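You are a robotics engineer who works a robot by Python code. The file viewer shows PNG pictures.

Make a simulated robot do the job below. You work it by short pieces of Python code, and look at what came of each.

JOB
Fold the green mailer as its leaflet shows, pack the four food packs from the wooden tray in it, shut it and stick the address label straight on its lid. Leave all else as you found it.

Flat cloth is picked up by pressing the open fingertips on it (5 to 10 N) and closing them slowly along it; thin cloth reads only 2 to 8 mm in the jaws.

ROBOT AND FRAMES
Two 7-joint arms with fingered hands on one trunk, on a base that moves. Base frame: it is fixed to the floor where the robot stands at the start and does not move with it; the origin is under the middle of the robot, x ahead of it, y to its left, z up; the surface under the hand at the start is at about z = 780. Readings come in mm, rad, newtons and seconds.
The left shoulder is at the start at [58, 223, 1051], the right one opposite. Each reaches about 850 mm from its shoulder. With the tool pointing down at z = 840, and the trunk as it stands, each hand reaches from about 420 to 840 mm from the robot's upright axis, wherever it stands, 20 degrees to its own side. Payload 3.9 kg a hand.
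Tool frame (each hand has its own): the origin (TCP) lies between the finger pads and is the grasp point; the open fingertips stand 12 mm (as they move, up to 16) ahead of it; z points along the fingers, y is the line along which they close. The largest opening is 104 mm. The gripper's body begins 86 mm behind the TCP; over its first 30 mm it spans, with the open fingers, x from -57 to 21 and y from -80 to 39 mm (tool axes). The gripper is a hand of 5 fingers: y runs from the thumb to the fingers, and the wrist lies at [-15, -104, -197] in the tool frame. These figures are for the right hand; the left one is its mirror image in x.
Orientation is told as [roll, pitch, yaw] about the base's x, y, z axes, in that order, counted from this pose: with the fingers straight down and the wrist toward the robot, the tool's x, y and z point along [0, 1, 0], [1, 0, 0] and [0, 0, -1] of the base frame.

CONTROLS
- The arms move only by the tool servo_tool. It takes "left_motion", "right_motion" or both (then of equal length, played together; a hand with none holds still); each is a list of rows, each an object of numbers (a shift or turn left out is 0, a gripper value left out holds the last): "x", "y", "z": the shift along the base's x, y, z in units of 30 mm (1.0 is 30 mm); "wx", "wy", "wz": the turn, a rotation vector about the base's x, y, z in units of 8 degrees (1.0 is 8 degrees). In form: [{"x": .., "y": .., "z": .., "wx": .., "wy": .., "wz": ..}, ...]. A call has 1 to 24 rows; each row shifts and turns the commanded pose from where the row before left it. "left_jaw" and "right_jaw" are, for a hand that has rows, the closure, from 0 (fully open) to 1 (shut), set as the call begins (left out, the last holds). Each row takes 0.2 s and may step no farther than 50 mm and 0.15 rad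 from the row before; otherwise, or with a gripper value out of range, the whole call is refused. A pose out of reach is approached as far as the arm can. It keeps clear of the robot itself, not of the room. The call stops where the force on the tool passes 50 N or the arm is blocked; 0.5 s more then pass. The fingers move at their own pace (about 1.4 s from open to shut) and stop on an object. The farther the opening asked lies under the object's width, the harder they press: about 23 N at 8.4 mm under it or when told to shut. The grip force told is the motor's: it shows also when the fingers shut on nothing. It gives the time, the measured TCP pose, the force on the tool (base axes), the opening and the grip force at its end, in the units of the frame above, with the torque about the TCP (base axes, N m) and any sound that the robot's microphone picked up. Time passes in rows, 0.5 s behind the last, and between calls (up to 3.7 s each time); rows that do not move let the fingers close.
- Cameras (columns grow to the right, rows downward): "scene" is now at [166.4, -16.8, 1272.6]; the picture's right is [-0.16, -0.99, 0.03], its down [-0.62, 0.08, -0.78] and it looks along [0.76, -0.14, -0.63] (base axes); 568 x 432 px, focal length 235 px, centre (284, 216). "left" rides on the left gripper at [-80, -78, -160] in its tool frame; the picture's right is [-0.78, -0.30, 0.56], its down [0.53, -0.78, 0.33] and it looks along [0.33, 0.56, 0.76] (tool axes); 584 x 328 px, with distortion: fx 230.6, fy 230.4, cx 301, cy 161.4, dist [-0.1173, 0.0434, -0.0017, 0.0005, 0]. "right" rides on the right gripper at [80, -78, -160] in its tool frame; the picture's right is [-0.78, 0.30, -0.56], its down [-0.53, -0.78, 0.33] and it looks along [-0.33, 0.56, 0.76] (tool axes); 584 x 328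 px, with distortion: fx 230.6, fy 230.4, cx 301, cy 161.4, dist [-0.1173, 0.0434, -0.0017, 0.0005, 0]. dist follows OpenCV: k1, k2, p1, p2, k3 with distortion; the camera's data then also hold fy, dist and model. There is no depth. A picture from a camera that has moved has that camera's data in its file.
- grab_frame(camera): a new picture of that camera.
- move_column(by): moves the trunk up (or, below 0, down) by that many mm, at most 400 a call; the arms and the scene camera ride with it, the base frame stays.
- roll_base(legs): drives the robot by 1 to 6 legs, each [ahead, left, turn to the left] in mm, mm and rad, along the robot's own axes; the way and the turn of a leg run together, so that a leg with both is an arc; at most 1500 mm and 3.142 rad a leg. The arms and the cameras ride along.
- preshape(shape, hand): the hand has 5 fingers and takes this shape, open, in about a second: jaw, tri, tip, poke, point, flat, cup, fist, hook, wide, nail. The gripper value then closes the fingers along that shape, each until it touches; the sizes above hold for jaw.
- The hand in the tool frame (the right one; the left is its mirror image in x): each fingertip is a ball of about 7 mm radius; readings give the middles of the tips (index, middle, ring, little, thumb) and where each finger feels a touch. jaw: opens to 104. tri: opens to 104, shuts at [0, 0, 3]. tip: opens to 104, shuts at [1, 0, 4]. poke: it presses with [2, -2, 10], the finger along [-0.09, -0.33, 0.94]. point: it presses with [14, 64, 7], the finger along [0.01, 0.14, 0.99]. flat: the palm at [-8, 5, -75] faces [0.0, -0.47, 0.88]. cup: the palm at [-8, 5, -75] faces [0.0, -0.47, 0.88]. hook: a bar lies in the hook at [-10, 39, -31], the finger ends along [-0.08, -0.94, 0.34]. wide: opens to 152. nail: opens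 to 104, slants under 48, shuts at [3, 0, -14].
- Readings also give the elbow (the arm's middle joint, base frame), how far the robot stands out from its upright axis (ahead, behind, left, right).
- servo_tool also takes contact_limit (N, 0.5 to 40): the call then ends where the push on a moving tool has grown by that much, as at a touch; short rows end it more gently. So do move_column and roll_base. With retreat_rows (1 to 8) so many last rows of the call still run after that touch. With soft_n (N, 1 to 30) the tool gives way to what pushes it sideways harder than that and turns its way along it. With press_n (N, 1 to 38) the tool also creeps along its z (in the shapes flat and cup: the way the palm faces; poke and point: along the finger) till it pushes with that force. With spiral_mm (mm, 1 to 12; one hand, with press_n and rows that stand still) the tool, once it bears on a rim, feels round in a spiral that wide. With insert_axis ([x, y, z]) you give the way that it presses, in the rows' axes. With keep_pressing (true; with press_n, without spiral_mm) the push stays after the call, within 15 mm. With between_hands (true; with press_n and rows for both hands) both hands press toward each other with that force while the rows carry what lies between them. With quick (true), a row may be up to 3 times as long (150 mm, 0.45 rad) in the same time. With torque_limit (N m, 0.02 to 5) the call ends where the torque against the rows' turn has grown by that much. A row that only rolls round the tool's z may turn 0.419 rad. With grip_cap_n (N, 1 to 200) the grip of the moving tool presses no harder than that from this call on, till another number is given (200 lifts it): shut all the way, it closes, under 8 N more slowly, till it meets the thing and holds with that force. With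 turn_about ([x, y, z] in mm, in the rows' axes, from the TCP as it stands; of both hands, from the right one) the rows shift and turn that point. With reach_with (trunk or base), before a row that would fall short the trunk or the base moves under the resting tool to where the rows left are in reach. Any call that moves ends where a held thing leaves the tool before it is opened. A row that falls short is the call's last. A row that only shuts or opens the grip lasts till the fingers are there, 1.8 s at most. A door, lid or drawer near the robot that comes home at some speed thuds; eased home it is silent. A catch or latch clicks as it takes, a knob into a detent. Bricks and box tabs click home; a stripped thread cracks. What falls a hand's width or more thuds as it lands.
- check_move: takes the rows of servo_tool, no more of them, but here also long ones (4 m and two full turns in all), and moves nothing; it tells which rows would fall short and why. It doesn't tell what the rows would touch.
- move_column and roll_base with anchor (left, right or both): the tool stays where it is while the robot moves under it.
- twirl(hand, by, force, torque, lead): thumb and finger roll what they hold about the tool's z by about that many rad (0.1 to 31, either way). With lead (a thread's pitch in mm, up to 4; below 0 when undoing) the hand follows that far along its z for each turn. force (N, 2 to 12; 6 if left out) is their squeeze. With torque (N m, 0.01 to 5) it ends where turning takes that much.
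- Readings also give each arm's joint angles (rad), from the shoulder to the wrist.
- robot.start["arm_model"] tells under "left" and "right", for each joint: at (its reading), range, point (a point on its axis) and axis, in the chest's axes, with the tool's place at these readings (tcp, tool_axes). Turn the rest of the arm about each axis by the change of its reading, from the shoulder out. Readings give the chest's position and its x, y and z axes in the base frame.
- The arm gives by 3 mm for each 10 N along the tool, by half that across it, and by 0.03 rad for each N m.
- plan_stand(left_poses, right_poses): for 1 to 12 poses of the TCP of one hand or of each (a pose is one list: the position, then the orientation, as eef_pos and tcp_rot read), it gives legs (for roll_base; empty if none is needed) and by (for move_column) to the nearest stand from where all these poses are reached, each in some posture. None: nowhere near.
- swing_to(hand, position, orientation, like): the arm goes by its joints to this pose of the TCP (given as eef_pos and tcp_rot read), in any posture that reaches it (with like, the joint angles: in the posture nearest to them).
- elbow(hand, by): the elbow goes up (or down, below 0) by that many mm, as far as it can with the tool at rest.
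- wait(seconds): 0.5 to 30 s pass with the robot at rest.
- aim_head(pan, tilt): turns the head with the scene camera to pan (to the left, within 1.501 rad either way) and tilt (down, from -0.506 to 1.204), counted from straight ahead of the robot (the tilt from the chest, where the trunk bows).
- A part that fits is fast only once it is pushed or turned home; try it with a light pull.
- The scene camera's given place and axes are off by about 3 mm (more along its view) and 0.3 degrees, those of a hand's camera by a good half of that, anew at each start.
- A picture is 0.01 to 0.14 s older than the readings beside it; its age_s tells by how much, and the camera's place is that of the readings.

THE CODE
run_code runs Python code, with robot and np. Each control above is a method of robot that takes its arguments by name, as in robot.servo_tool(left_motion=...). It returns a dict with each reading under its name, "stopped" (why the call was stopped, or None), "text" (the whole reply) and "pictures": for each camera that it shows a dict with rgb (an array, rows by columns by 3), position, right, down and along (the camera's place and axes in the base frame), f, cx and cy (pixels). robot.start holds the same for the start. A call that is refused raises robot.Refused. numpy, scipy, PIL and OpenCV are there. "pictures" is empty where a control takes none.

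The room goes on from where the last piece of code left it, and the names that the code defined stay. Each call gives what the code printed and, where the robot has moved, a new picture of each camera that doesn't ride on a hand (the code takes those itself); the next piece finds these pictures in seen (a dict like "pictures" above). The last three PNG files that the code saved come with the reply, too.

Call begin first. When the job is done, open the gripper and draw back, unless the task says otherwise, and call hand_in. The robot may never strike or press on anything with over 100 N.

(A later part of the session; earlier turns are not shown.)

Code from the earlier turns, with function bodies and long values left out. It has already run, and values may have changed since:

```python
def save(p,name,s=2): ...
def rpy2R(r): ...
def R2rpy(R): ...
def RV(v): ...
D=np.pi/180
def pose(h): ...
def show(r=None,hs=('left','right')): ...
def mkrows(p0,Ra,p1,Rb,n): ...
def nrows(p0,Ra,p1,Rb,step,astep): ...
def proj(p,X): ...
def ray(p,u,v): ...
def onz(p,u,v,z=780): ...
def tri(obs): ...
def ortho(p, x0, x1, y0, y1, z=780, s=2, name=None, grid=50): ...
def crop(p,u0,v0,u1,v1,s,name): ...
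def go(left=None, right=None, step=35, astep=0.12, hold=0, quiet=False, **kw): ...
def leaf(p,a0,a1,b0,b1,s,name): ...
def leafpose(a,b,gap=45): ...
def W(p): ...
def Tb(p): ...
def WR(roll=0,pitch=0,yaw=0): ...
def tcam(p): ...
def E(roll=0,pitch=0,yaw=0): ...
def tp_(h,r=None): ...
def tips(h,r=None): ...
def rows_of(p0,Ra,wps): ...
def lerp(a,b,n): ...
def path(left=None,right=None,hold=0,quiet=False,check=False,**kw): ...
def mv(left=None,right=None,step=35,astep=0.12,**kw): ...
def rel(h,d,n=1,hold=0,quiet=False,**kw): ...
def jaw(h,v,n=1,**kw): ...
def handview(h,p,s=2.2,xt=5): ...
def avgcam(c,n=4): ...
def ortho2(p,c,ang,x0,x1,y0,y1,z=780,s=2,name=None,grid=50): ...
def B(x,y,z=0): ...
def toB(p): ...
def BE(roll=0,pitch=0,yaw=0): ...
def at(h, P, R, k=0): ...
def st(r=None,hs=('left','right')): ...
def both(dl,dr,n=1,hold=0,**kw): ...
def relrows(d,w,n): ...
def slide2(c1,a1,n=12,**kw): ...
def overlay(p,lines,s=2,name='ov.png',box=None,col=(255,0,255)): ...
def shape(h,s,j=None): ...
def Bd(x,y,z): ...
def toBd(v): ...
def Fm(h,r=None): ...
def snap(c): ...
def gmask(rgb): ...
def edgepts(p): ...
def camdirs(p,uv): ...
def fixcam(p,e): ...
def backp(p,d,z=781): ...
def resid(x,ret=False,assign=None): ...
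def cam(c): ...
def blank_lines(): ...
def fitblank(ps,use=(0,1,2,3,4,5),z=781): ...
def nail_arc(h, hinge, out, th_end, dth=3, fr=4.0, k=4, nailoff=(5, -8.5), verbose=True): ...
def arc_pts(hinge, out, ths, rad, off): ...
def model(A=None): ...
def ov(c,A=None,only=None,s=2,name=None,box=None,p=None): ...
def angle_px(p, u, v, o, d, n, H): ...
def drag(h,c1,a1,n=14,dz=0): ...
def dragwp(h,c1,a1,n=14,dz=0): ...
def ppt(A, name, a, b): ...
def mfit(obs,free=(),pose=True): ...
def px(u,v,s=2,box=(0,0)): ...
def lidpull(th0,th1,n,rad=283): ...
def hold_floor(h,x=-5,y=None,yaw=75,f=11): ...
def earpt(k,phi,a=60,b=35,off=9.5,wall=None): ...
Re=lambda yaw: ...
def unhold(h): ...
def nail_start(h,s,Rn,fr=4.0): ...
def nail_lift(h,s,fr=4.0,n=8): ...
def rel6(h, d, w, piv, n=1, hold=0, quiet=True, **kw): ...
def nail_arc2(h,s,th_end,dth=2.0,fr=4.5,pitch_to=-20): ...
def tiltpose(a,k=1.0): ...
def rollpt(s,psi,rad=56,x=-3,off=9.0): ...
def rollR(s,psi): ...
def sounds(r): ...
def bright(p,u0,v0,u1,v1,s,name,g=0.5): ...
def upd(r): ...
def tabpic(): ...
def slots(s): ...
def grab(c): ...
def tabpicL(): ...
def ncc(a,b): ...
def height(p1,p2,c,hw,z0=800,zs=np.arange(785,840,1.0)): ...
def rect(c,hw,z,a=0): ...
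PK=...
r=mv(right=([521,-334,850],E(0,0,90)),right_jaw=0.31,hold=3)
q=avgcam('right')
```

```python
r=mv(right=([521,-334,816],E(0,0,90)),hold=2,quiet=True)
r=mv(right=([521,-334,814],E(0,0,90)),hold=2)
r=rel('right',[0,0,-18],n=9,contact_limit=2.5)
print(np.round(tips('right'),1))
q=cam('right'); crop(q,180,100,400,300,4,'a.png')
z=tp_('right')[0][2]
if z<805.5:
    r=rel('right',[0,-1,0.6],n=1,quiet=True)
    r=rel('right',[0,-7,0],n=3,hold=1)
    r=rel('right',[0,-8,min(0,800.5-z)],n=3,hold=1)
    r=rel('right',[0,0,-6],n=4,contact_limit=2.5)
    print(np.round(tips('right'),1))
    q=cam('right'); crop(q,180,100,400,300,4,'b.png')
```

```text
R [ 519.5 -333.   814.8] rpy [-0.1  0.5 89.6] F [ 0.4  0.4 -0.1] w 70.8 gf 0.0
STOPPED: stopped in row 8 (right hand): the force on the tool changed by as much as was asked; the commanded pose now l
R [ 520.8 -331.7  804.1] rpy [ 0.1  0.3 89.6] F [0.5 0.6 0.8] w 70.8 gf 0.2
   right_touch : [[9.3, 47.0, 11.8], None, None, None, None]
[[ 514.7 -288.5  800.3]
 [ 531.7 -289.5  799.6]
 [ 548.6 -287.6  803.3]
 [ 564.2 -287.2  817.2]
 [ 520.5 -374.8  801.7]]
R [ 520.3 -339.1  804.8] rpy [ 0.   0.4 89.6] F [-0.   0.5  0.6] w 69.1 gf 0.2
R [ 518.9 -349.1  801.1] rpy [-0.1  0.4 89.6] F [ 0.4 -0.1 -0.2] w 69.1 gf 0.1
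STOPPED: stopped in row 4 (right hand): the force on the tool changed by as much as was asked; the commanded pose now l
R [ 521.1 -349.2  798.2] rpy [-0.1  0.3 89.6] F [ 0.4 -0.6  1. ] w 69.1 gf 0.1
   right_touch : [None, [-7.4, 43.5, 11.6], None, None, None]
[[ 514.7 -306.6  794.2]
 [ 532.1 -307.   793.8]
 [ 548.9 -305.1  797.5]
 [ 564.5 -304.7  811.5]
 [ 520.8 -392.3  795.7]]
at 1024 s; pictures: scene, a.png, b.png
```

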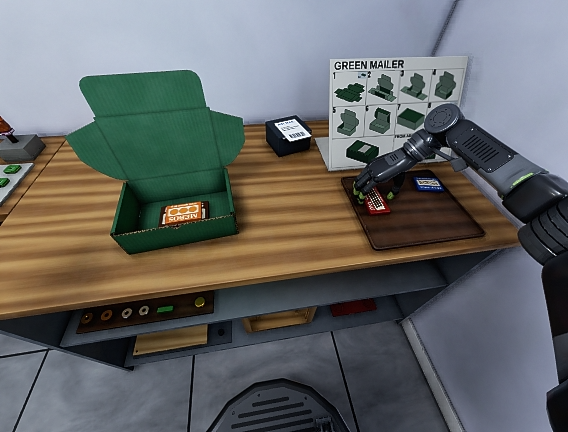

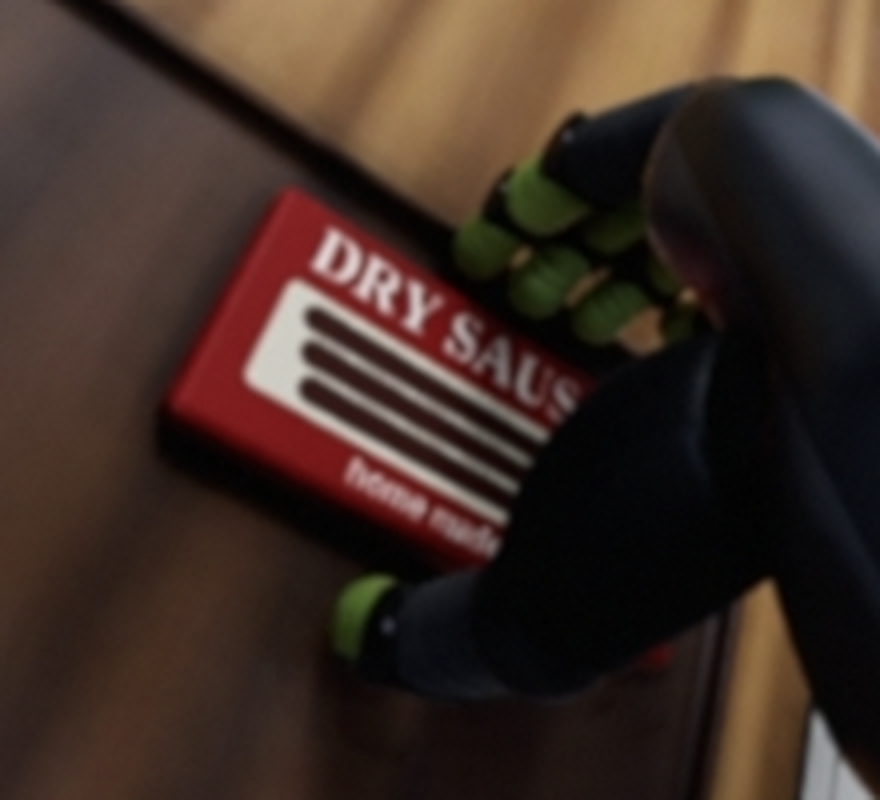

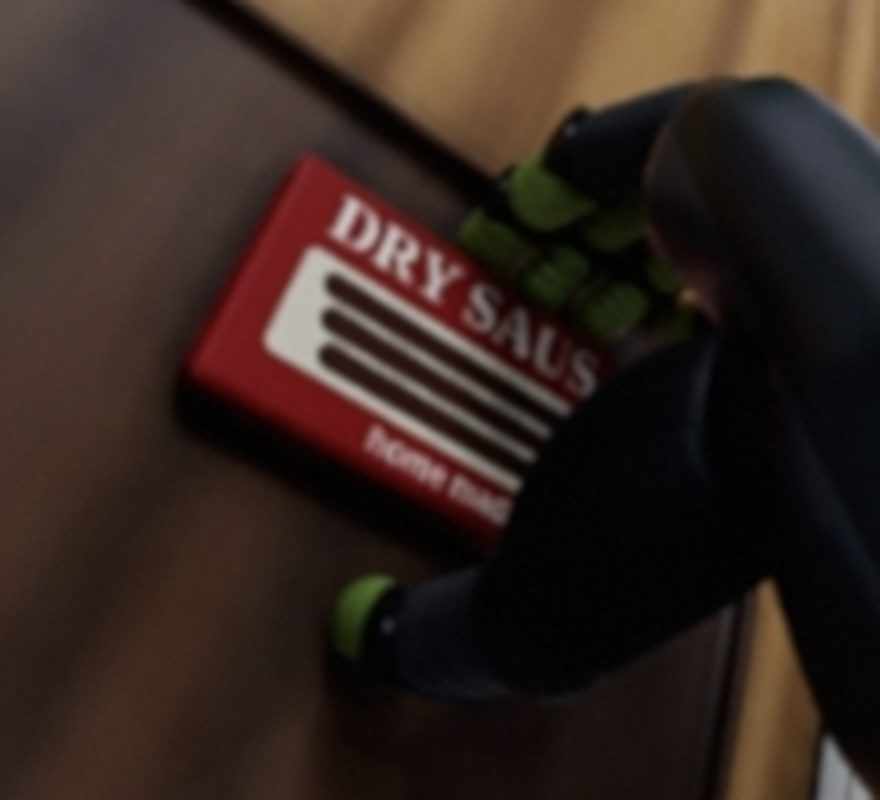

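```python
r=rel('right',[0,2,1.2],n=1,hold=1,quiet=True)
r=jaw('right',0.7,n=6,grip_cap_n=9); st(r,('right',))
r=rel('right',[0,0,24],n=4,hold=2)
assert r['right_width']>44 and r['right_finger_force']>5
r=mv(right=([500,-320,915],E(0,0,90)),quiet=True)
r=mv(right=([470,-150,920],E(0,0,5)),quiet=True,astep=0.09)
r=mv(right=(B(-25,8,135),BE(0,0,0)),step=30,hold=1,quiet=True)
r=mv(right=(B(2,8,100),BE(0,0,0)),step=15,hold=2)
q=ov('right',only=('base','front','back','il','ir','lid'))
```

```text
R [ 520.1 -346.   798.7] rpy [ 0.1  0.5 89.6] F [-0.  -0.1  0.4] w 50.8 gf 8.6
   right_touch : [[5.7, 27.1, 4.3], [-11.1, 26.6, 3.6], [-28.7, 28.4, 0.0], None, [-0.6, -29.1, 2.9]]
R [ 519.8 -345.4  823.2] rpy [-0.   0.5 89.6] F [-0.3  0.3 -0.6] w 50.5 gf 8.5
   right_touch : [[6.2, 27.4, 4.3], [-11.0, 28.3, 3.6], [-27.9, 27.6, -1.0], None, [0.7, -28.6, 2.5]]
R [532.  168.4 879.9] rpy [-0.3  0.3  5.7] F [ 0.3  0.5 -0.8] w 49.8 gf 9.7
   right_touch : [[5.9, 26.6, 4.7], [-12.4, 27.9, 4.3], [-27.5, 28.6, 0.3], None, [-0.1, -28.5, 2.7]]
at 1038 s; pictures: scene, right.png
```

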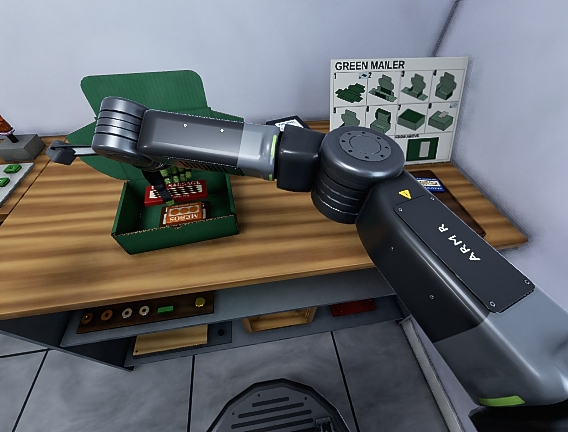

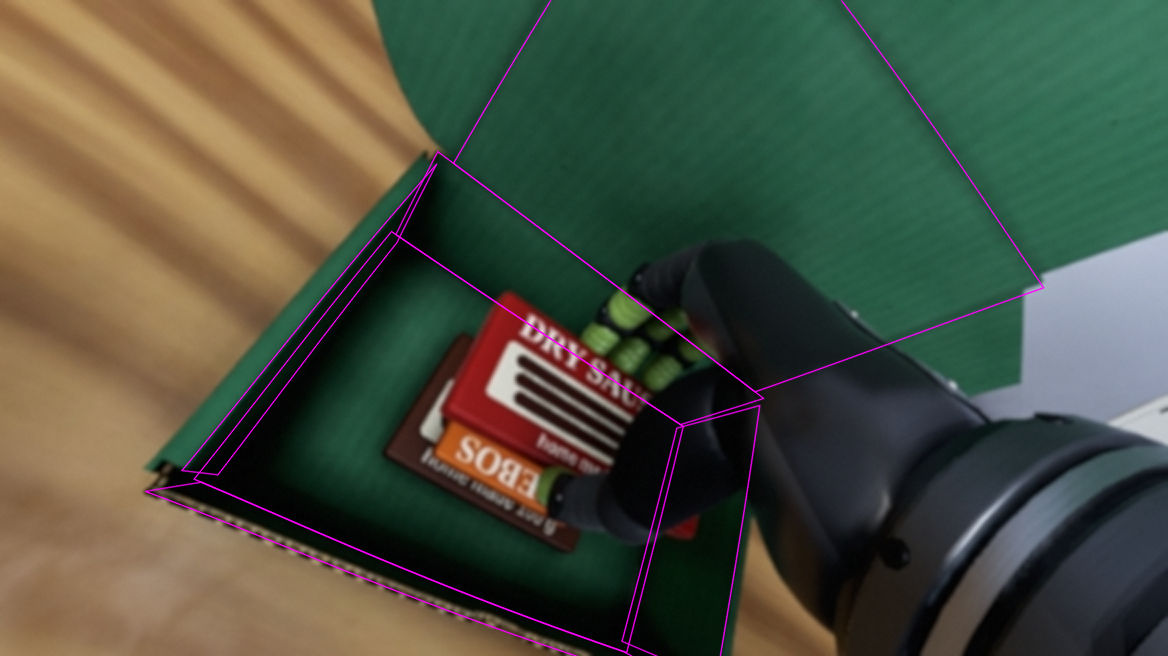

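```python
r=mv(right=(B(1,9,50),BE(0,0,0)),step=10,hold=1,quiet=True)
r=rel('right',[0,0,-16],n=8,contact_limit=2.5); print(toB(tp_('right')[0]))
r=rel('right',[0,0,-0.7],n=1,hold=1,quiet=True)
r=jaw('right',0.3,n=4); st(r,('right',))
r=mv(right=(B(-5,9,135),BE(0,0,0)),step=15,hold=1,quiet=True)
q=ov('right',only=('base','front','back','il','ir','lid'),name='a.png')
r=mv(right=(B(-40,0,140),BE(0,0,0)),quiet=True)
r=mv(right=([500,-400,920],E(0,0,-10)),quiet=True)
r=mv(right=([556,-519,850],E(0,0,-10)),hold=3)
print(Tb(r['right_elbow']))
q=avgcam('right'); overlay(q,[rect(*PK[k]) for k in ('blue',)],2,'right.png',None)
ortho(q,480,660,-600,-420,z=796,s=4,name='o.png')
```

```text
STOPPED: stopped in row 7 (right hand): the force on the tool changed by as much as was asked; the commanded pose now l
R [530.9 171.8 822. ] rpy [-0.2 -0.1  5.3] F [ 0.2 -0.1 -0.4] w 50.2 gf 8.9
   right_touch : [[5.2, 26.6, 3.7], [-10.6, 27.8, 5.2], [-28.1, 28.2, 0.0], None, [0.2, -26.9, 3.4]]
[ 1.974 10.043 42.   ]
R [529.3 172.1 820.8] rpy [-0.2 -0.2  5.3] F [ 0.1 -0.1  0. ] w 71.4 gf 0.1
R [ 557.4 -518.   849.8] rpy [ -0.1  -0.1 -10. ] F [ 0.  -0.3  0.3] w 71.4 gf 0.1
[ 146.481 -515.492 1050.4  ]
at 1052 s; pictures: scene, a.png, right.png, o.png
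```

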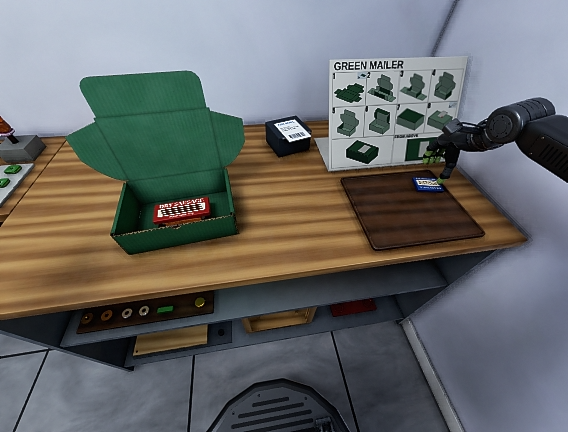

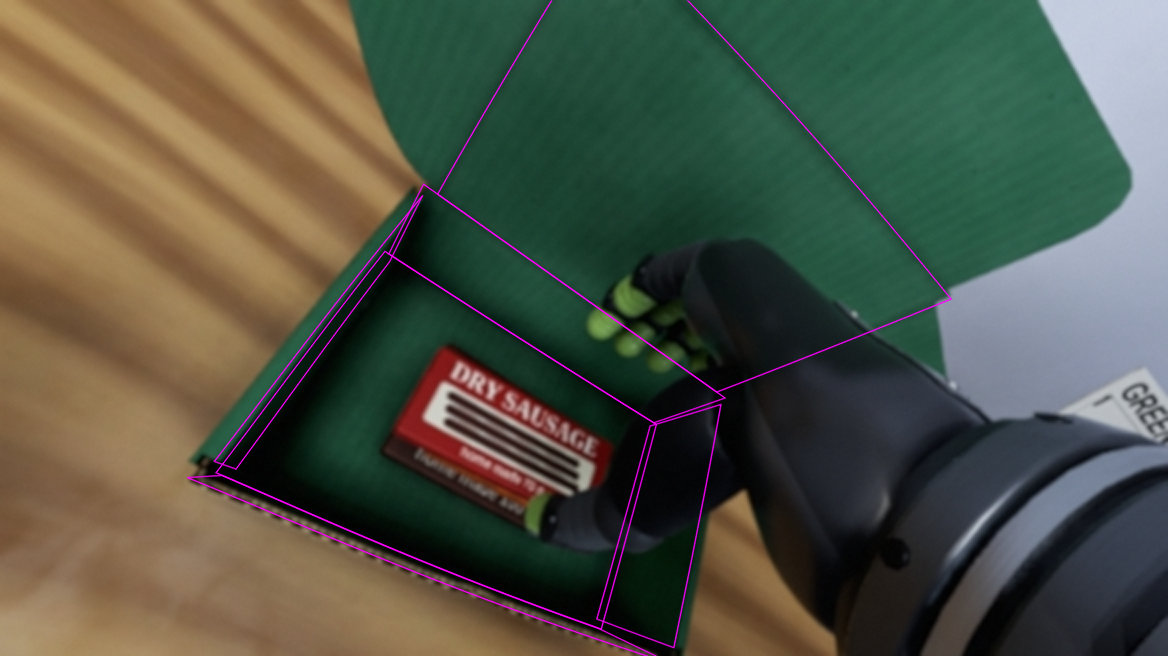

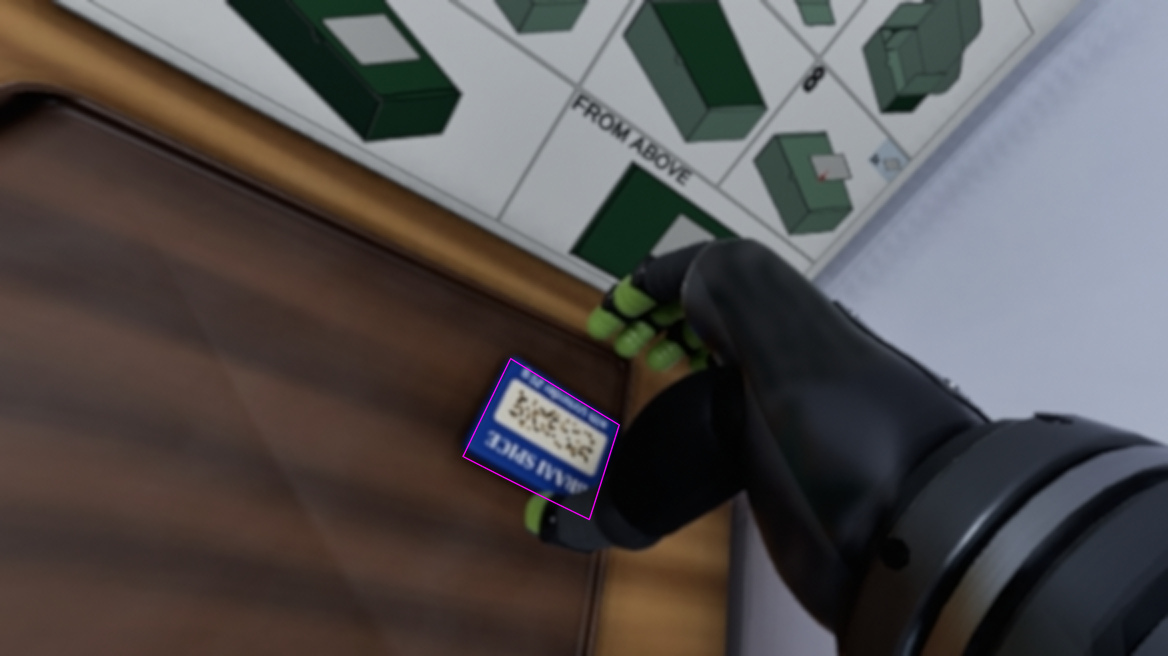

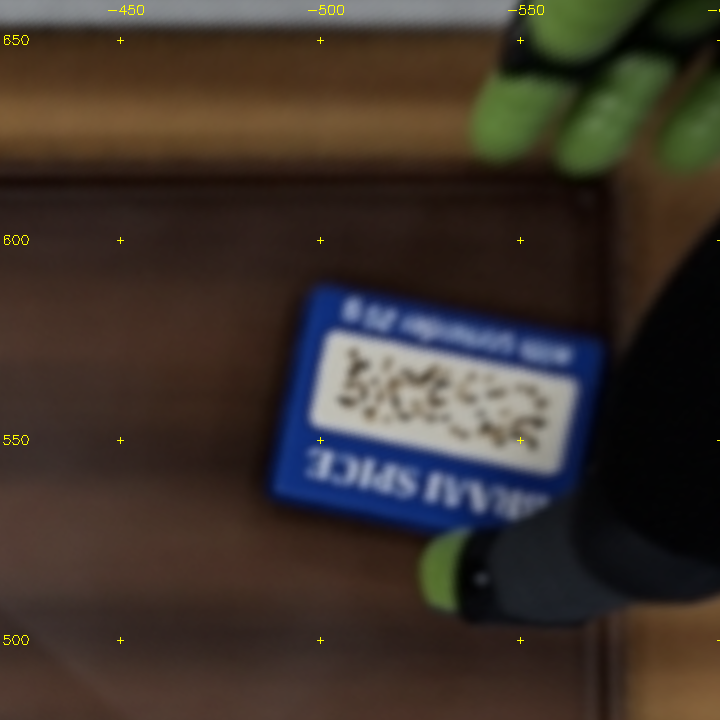

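```python
r=mv(right=([557.5,-521,812],E(0,0,-11)),hold=2,quiet=True)
r=mv(right=([557.5,-521,810],E(0,0,-11)),hold=2)
r=rel('right',[0,0,-18],n=9,contact_limit=2.5)
assert tp_('right')[0][2]<800
r=rel('right',[0,0,1.0],n=1,hold=1,quiet=True)
r=jaw('right',0.7,n=6,grip_cap_n=8); st(r,('right',))
r=rel('right',[0,0,24],n=4,hold=2)
q=cam('right'); crop(q,180,100,400,300,4,'a.png')
assert r['right_width']>44 and r['right_finger_force']>5
r=mv(right=([500,-450,915],E(0,0,-8)),quiet=True)
r=mv(right=(B(-25,8,135),BE(0,0,0)),step=30,hold=1,quiet=True)
r=mv(right=(B(2,8,100),BE(0,0,0)),step=15,hold=2)
q=ov('right',only=('base','front','back','il','ir','lid'))
```

```text
R [ 558.2 -521.9  810.1] rpy [ -0.2  -0.4 -11.2] F [-0.   0.7 -0. ] w 71.4 gf 0.1
STOPPED: stopped in row 8 (right hand): the force on the tool changed by as much as was asked; the commanded pose now l
R [ 558.8 -520.5  797.5] rpy [ -0.2  -0.4 -11.2] F [1.2 0.1 0.9] w 70.9 gf 0.1
R [ 558.8 -520.9  799.1] rpy [ -0.2  -0.4 -11.2] F [-0.2  0.   0.4] w 48.9 gf 8.0
   right_touch : [[6.4, 25.9, 3.7], [-11.6, 26.0, 3.7], [-25.8, 26.0, 3.6], None, [0.2, -27.8, 2.6]]
R [ 558.7 -521.7  822.8] rpy [ -0.2  -0.4 -11.2] F [ 0.  -0.3  0. ] w 48.8 gf 8.2
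   right_touch : [[5.8, 25.0, 4.1], [-10.6, 25.0, 3.9], [-27.4, 26.2, 3.9], None, [0.5, -27.9, 2.4]]
R [531.8 169.5 880. ] rpy [ 0.2 -0.2  5.1] F [-0.4  0.  -0.2] w 48.5 gf 8.1
   right_touch : [[6.0, 27.2, 4.3], [-10.9, 26.6, 3.9], None, None, [0.4, -28.0, 2.7]]
at 1069 s; pictures: scene, a.png, right.png
```

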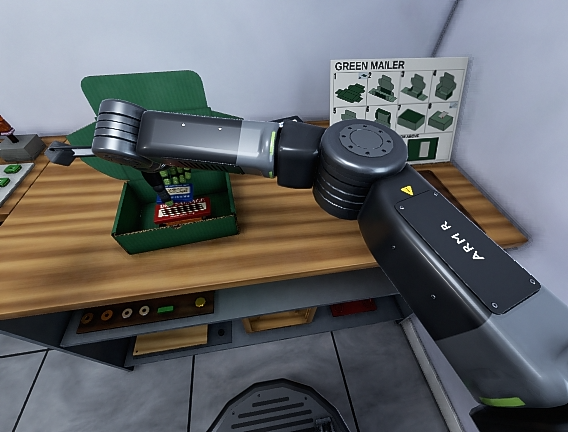

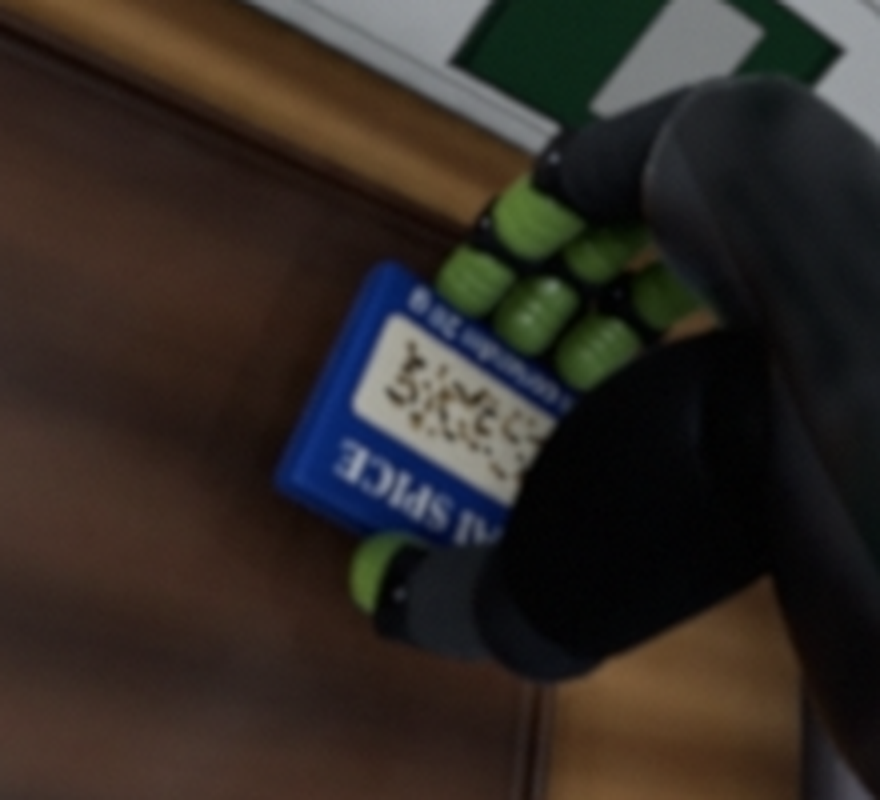

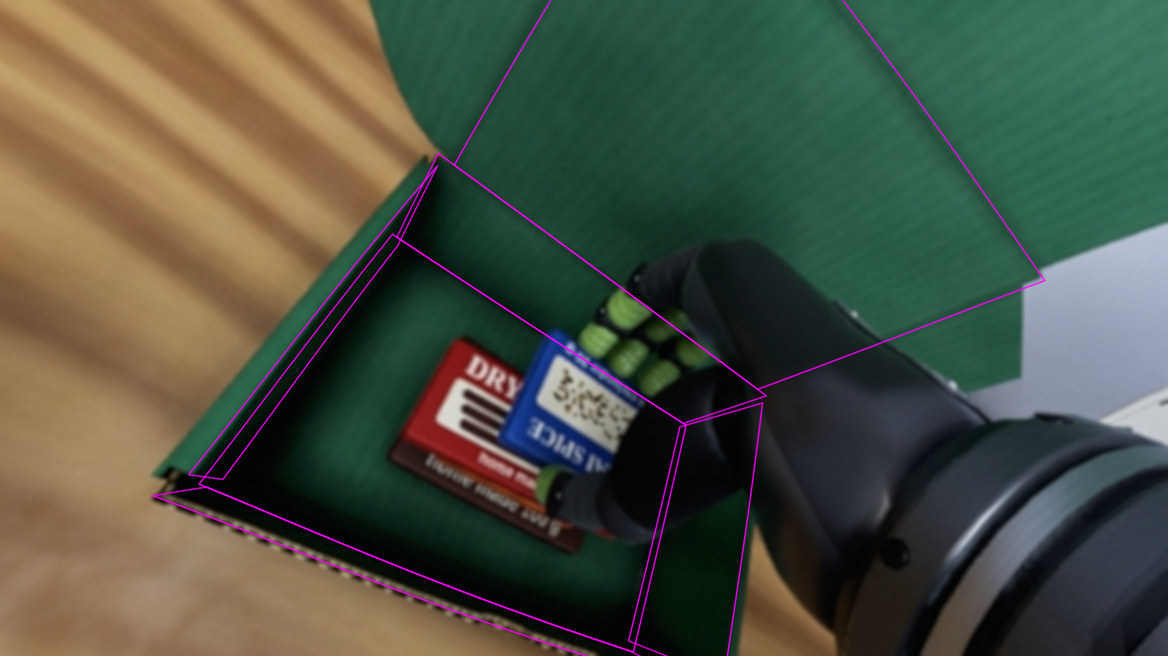

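```python
r=mv(right=(B(0,9,62),BE(0,0,0)),step=10,hold=1,quiet=True)
r=rel('right',[0,0,-16],n=8,contact_limit=2.5); print(toB(tp_('right')[0]))
r=rel('right',[0,0,-0.7],n=1,hold=1,quiet=True)
r=jaw('right',0.3,n=4); st(r,('right',))
r=mv(right=(B(-5,9,135),BE(0,0,0)),step=15,hold=1,quiet=True)
q=ov('right',only=('base','front','back','il','ir','lid'),name='a.png')
r=mv(right=(B(-60,0,150),BE(0,0,0)),quiet=True)
r=mv(right=([470,-150,940],E(0,0,0)),quiet=True)
path(right=[([660,-190,950],E(0,-20,0))],check=True)
r=mv(right=([660,-190,950],E(0,-20,0)),hold=3)
PL1=avgcam('right'); save(PL1,'right.png')
```

```text
STOPPED: stopped in row 5 (right hand): the force on the tool changed by as much as was asked; the commanded pose now l
R [526.9 170.5 839.6] rpy [-0.2  0.2  5.7] F [0.1 0.2 2.4] w 48.7 gf 8.3
   right_touch : [[5.5, 26.3, 3.6], [-10.0, 27.4, 4.1], [-27.5, 25.8, 4.6], None, [0.0, -27.8, 2.9]]
[-2.15   9.104 59.6  ]
R [528.1 170.  838. ] rpy [-0.1  0.3  5.6] F [-0.1  0.3  0.5] w 74.2 gf 0.1
every row is in reach
right fingertips at the last pose, as now bent (base frame): [[559.0, -464.0, 961.0], [551.0, -480.0, 961.0], [543.0, -494.0, 965.0], [534.0, -506.0, 977.0], [481.0, -435.0, 932.0]]
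R [ 659.8 -191.3  950.3] rpy [ -0.1 -19.7   0.3] F [ 0.4 -0.3  0.5] w 74.2 gf 0.0
at 1081 s; pictures: scene, a.png, right.png
```

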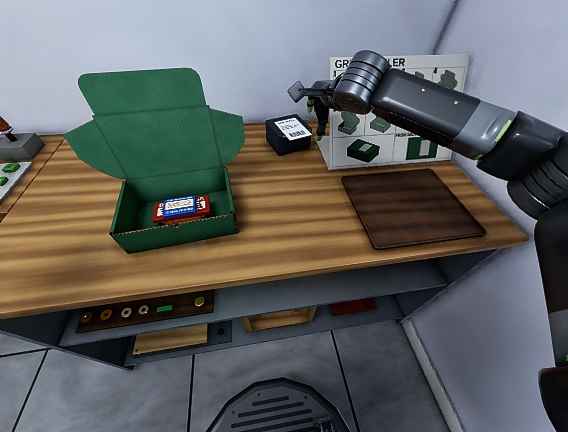

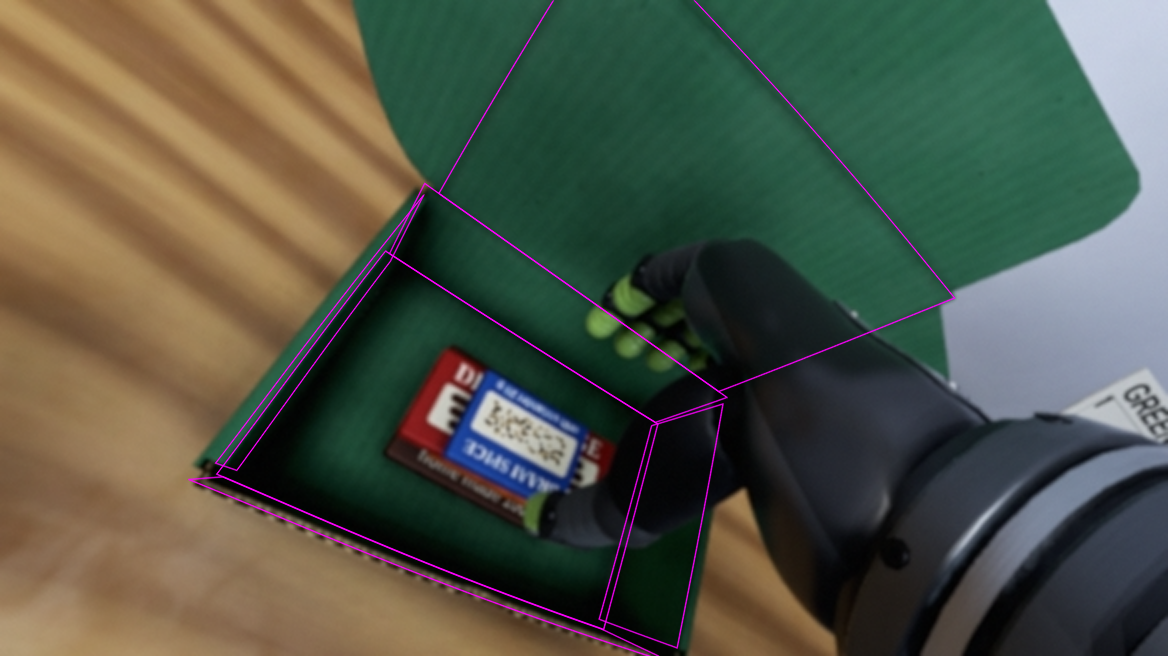

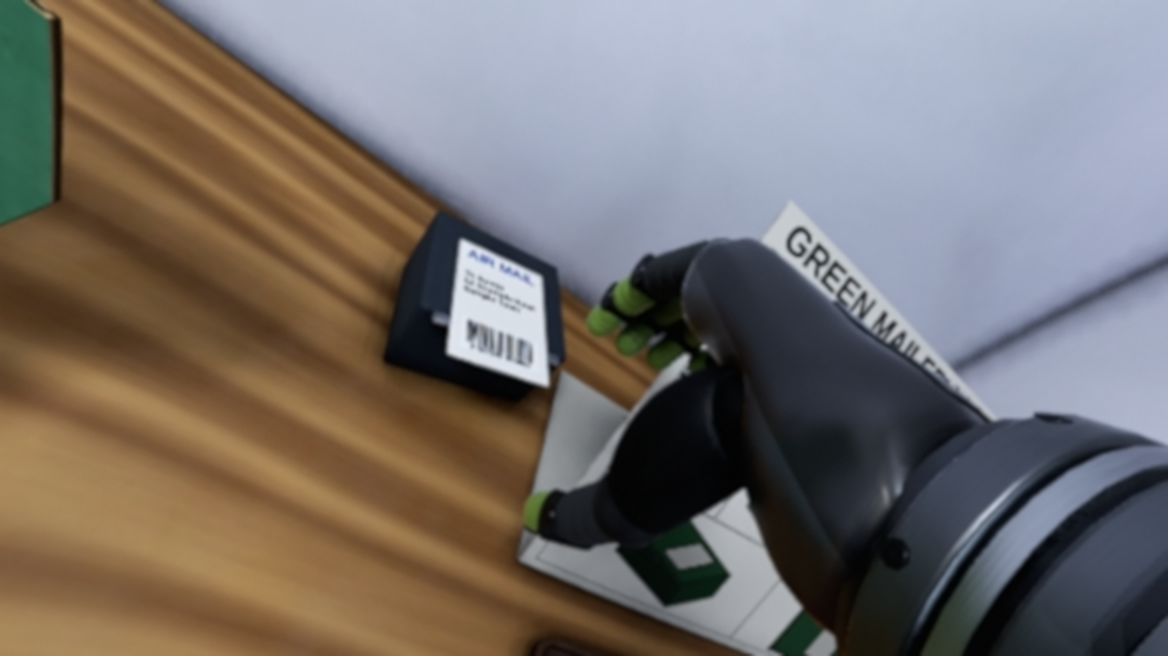

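```python
r=mv(right=([620,-150,900],E(0,-40,0)),hold=3)
PL2=avgcam('right')
c=proj(PL2,np.array([850,-170,850.]))[0].astype(int); print(c)
bx2=(c[0]-60,c[1]-50,c[0]+60,c[1]+50); crop(PL2,*bx2,8,'b.png')
crop(PL1,180,95,300,205,8,'a.png')
r=mv(right=([450,-200,980],E(0,0,10)),hold=1)
```

```text
R [ 618.3 -150.   899.6] rpy [  0.3 -40.2  -0.6] F [0.3 0.  0.5] w 74.3 gf 0.1
[270 158]
R [ 452.4 -199.2  981. ] rpy [ 0.   0.  10.2] F [-0.2 -0.4  0.2] w 74.3 gf 0.1
at 1085 s; pictures: scene, b.png, a.png
```

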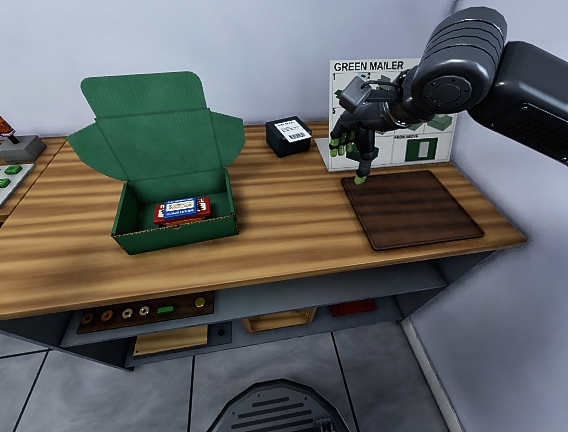

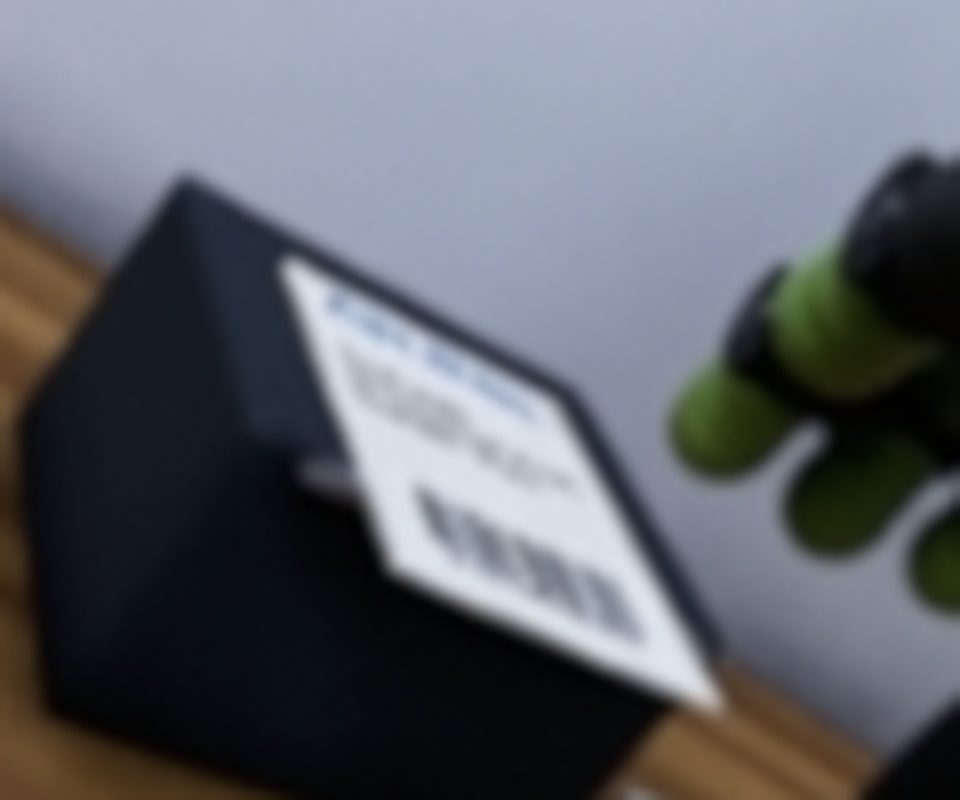

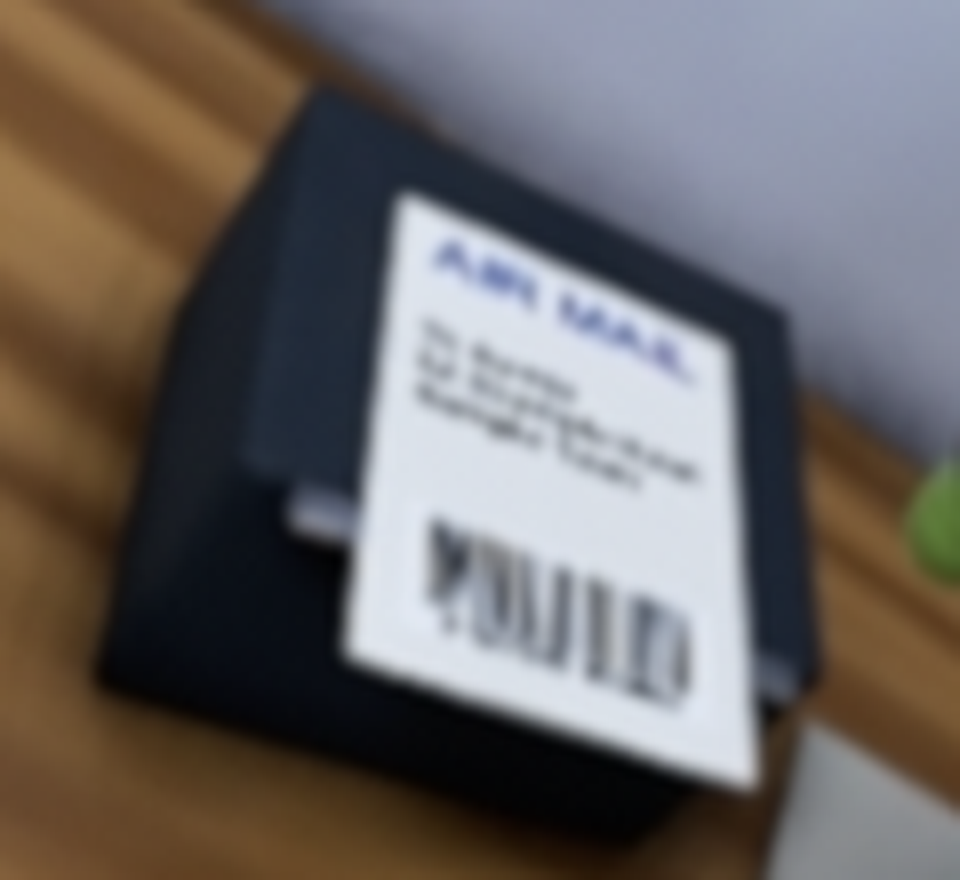

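```python
A1=dict(bl=(400,192),br=(735,345),fl=(340,657),fr=(760,795),dfl=(243,462),dbl=(318,88),dbr=(788,312),foot=(95,685),bar=(288,520))
A2=dict(bl=(277,258),br=(553,398),fl=(385,572),fr=(727,716),dfl=(250,440),dbl=(185,172),dbr=(572,385),foot=(48,705),bar=(297,475))
LB={}
for k in A1:
    X,res=tri([(PL1,*px(*A1[k],8,(180,95))),(PL2,*px(*A2[k],8,bx2[:2]))]); LB[k]=X; print(k,np.round(X,1),res)
for a,b in (('fl','fr'),('bl','br'),('fl','bl'),('fr','br')):
    d=LB[b]-LB[a]; print(a,b,np.linalg.norm(d),np.arctan2(d[1],d[0])/D)
r=mv(left=([370,330,990],E(0,0,-20)),right=([370,-260,990],E(0,0,20)),hold=1)
r=upd(robot.roll_base(legs=[[0,160,0]])); st(r); print(r['robot x, y, heading'],Tb(np.r_[r['robot x, y, heading'][:2],0]))
upd(robot.aim_head(pan=0,tilt=0.7))
p=ov('scene',p=avgcam('scene'),s=4,box=(140,30,420,280),name='a.png')
```

```text
bl [ 842.9 -110.8  853.5] [array([0.1, 0.1]), array([-0.1, -0.1])]
br [ 865.4 -185.4  855.3] [array([-0.2, -0.3]), array([0.2, 0.3])]
fl [ 732.1 -142.8  853. ] [array([-0., -0.]), array([0., 0.])]
fr [ 752.7 -218.   855. ] [array([-0. , -0.1]), array([0. , 0.1])]
dfl [ 760.8 -115.6  848.7] [array([0.5, 0.6]), array([-0.5, -0.5])]
dbl [855.7 -85.8 854. ] [array([-0.1, -0.2]), array([0.1, 0.2])]
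dbr [ 893.7 -195.5  852.7] [array([-0.3, -0.4]), array([0.3, 0.4])]
foot [ 757.  -115.1  784.5] [array([-0.1, -0.2]), array([0.1, 0.2])]
bar [ 753.9 -125.6  850.4] [array([0., 0.]), array([-0.,  0.])]
fl fr 77.95015371712236 -74.62190567963555
bl br 78.01841977853792 -73.24228035196563
fl bl 115.4438139451925 16.133358781443132
fr br 117.3201560109347 16.09600891192981
L [369.3 329.  991.1] rpy [  0.1  -0.1 -19.9] F [-0.   0.1  0.7] w 33.7 gf 0.1
R [ 370.7 -260.   988.3] rpy [-0.1 -0.1 20. ] F [-0.5 -0.1  0. ] w 74.3 gf 0.1
L [371.1 490.4 991. ] rpy [ -0.1  -0.1 -19.9] F [ 0.2 -0.7 -0.3] w 33.7 gf 0.1
R [372.3 -99.4 988.2] rpy [-0.1  0.  19.8] F [-0.6  0.2  0.1] w 74.3 gf 0.0
[24.3, 164.1, -0.448] [-47.328 158.995   0.   ]
at 1089 s; pictures: scene, a.png
```

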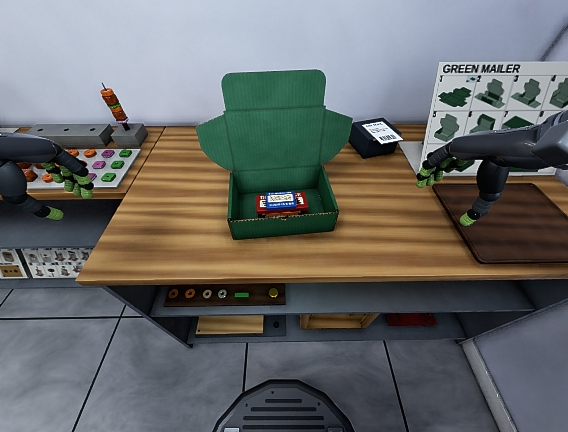

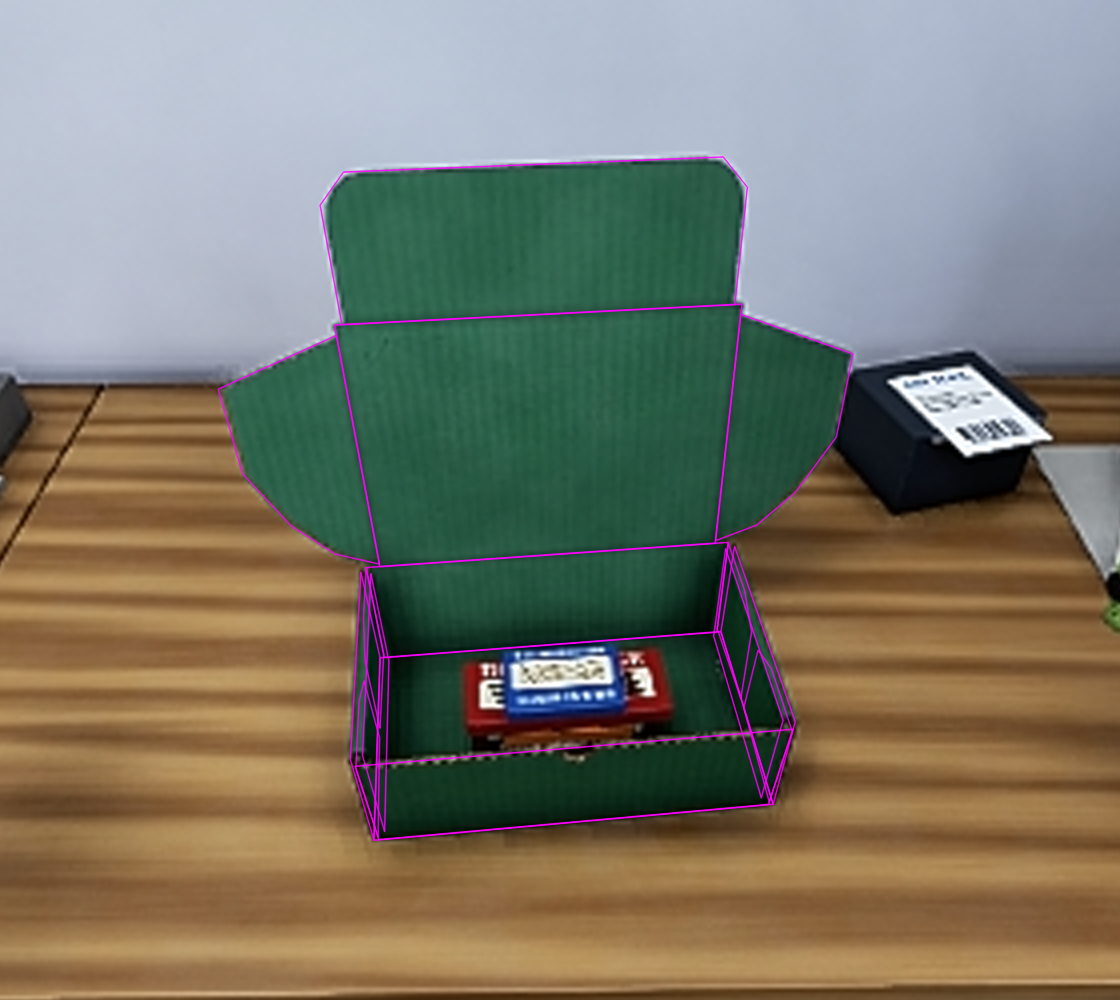

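```python
r=upd(robot.roll_base(legs=[[70,0,0]])); st(r); print(Tb(np.r_[r['robot x, y, heading'][:2],0]))
r=upd(robot.move_column(by=50)); st(r); print(Tb(r['chest position']),r['chest axes'])
r=shape('left','point',0.0); print(r['left_fingertips'])
r=shape('right','jaw',0.55); print(r['right_fingertips'])
def lidpt(s,y,off=0,A=None):
    model(A); o,d,n=model.FR['lid']; return o+d*s+np.array([0,y,0])+n*off
def flap_pt(side,phi,a=58,s=112,off=8.3):
    model(); o,d,n=model.FR['lid']; Y=np.array([0,side,0.])
    e=Y*np.cos(phi*D)+n*np.sin(phi*D); nn=n*np.cos(phi*D)-Y*np.sin(phi*D)
    return o+d*s+Y*112+e*a-nn*off
print(lidpt(175,85),flap_pt(1,0),flap_pt(1,125))
path(right=[(B(20,0,360),BE(0,0,0)),(B(*lidpt(255,85,-4)),BE(0,4.7,0)),(B(*lidpt(175,85,-4)),BE(0,4.7,0))],check=True)
path(left=[at('left',B(*flap_pt(1,0,a=110,off=25)),BE(0,-30,-75))]+[at('left',B(*flap_pt(1,ph)),BE(0,-30,-75+ph*0.08)) for ph in range(0,130,25)],check=True)
p=ov('scene',p=avgcam('scene'),s=4,box=(130,40,430,310),name='a.png')
```

```text
L [440.6 487.8 991.1] rpy [  0.1  -0.1 -19.9] F [-0.4  0.4  0.1] w 33.7 gf 0.1
R [ 443.5 -101.   987.6] rpy [-0.1  0.  20. ] F [-0.3 -0.1  0.9] w 74.3 gf 0.0
[ 22.479 162.859   0.   ]
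L [ 442.   487.7 1040.9] rpy [  0.1  -0.2 -19.9] F [-0.   0.1 -0.1] w 33.7 gf 0.1
R [ 444.6 -101.8 1036.8] rpy [ 0.  -0.1 19.8] F [-1.2 -0.5  0.7] w 74.3 gf 0.0
[  24.98   161.046 1108.   ] [[0.896, -0.432, -0.1023], [0.4343, 0.9008, -0.0003], [0.0923, -0.0442, 0.9948]]
[[-13.5, 63.1, -0.4], [10.5, -6.6, -56.7], [25.2, -9.3, -63.3], [36.4, -9.4, -67.1], [-17.7, 31.1, -26.3]]
[[6.5, 30.0, 4.1], [-10.7, 31.5, 4.6], [-27.1, 31.3, 0.2], [-42.7, 32.3, -11.4], [0.2, -31.8, 2.4]]
[ 98.803  85.    252.918] [101.892 170.    189.449] [ 41.526  85.532 194.432]
every row is in reach
right fingertips at the last pose, as now bent (base frame): [[705.0, -38.0, 1026.0], [699.0, -54.0, 1026.0], [693.0, -70.0, 1030.0], [691.0, -85.0, 1042.0], [643.0, -22.0, 1032.0]]
every row is in reach
left fingertips at the last pose, as now bent (base frame): [[615.0, -11.0, 974.0], [631.0, 80.0, 989.0], [645.0, 87.0, 992.0], [657.0, 90.0, 996.0], [607.0, 30.0, 982.0]]
at 1098 s; pictures: scene, a.png
```

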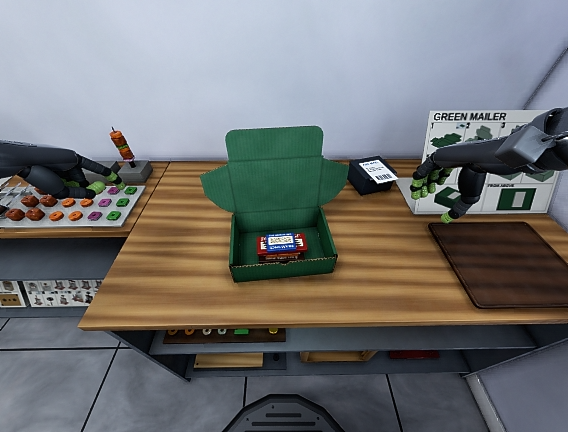

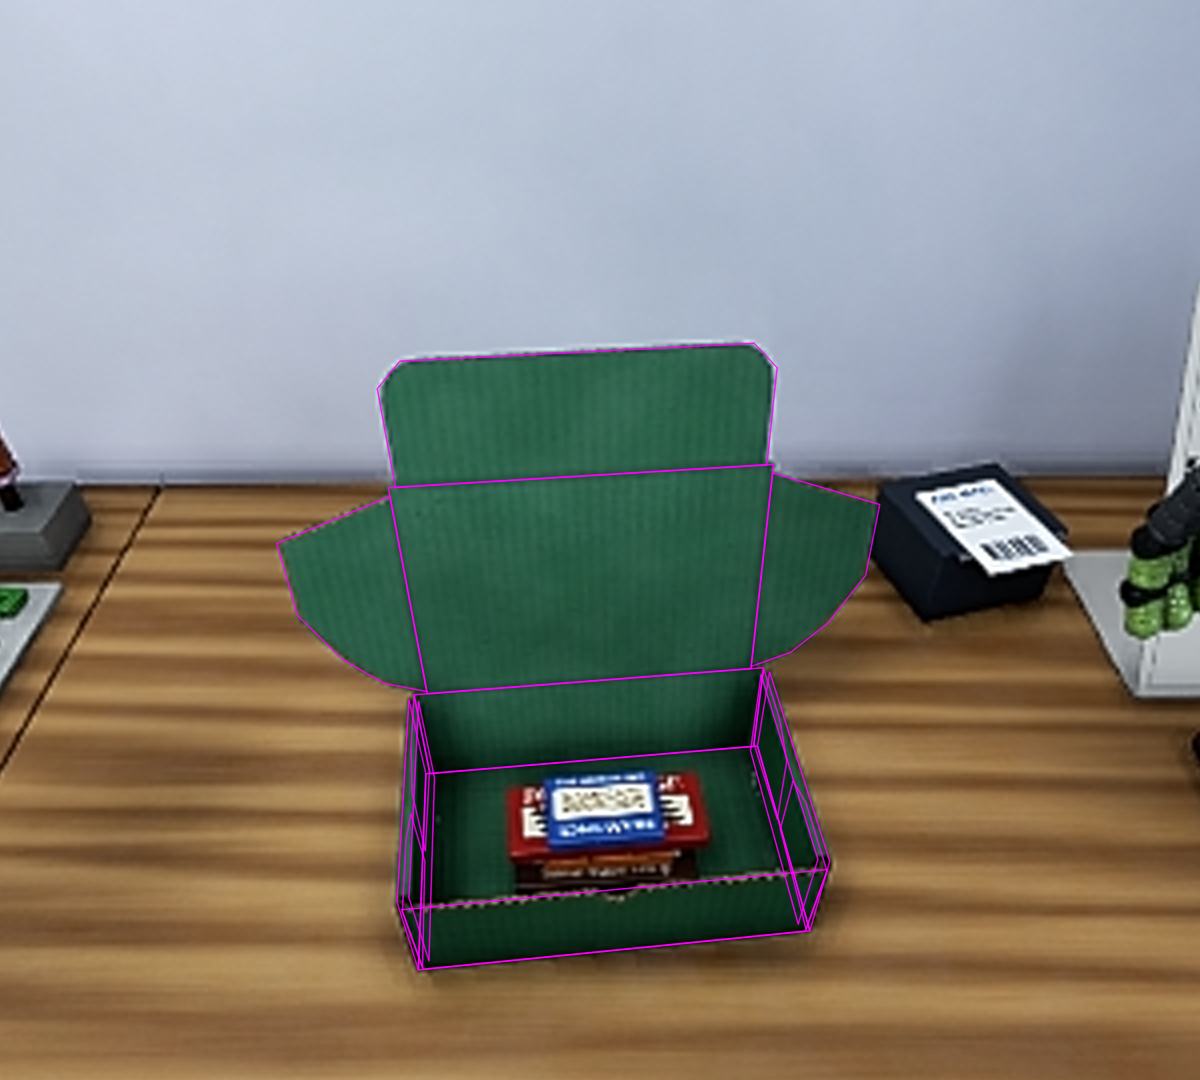

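```python
r=mv(right=(B(0,-60,370),BE(0,0,0)),left=at('left',B(90,260,200),BE(0,-30,-75)),hold=0)
r=mv(right=(B(*lidpt(250,85,-4)),BE(0,4.7,0)),hold=3)
q=ov('right',only=('tuck','lid','dl','front'))
q=ov('left',only=('tuck','lid','dl','front','sl'))
```

```text
L [589.3 485.5 949. ] rpy [ -0.  -29.9 -70.1] F [-0.8  0.2  0.7] w 96.0 gf 0.1
R [ 535.1  100.4 1149.5] rpy [0.1 0.3 5.6] F [0.4 1.  0.4] w 46.9 gf 0.0
R [ 630.4  255.7 1108.2] rpy [-0.2  4.5  5.2] F [0.3 0.  0. ] w 46.9 gf 0.0
at 1103 s; pictures: scene, right.png, left.png
```

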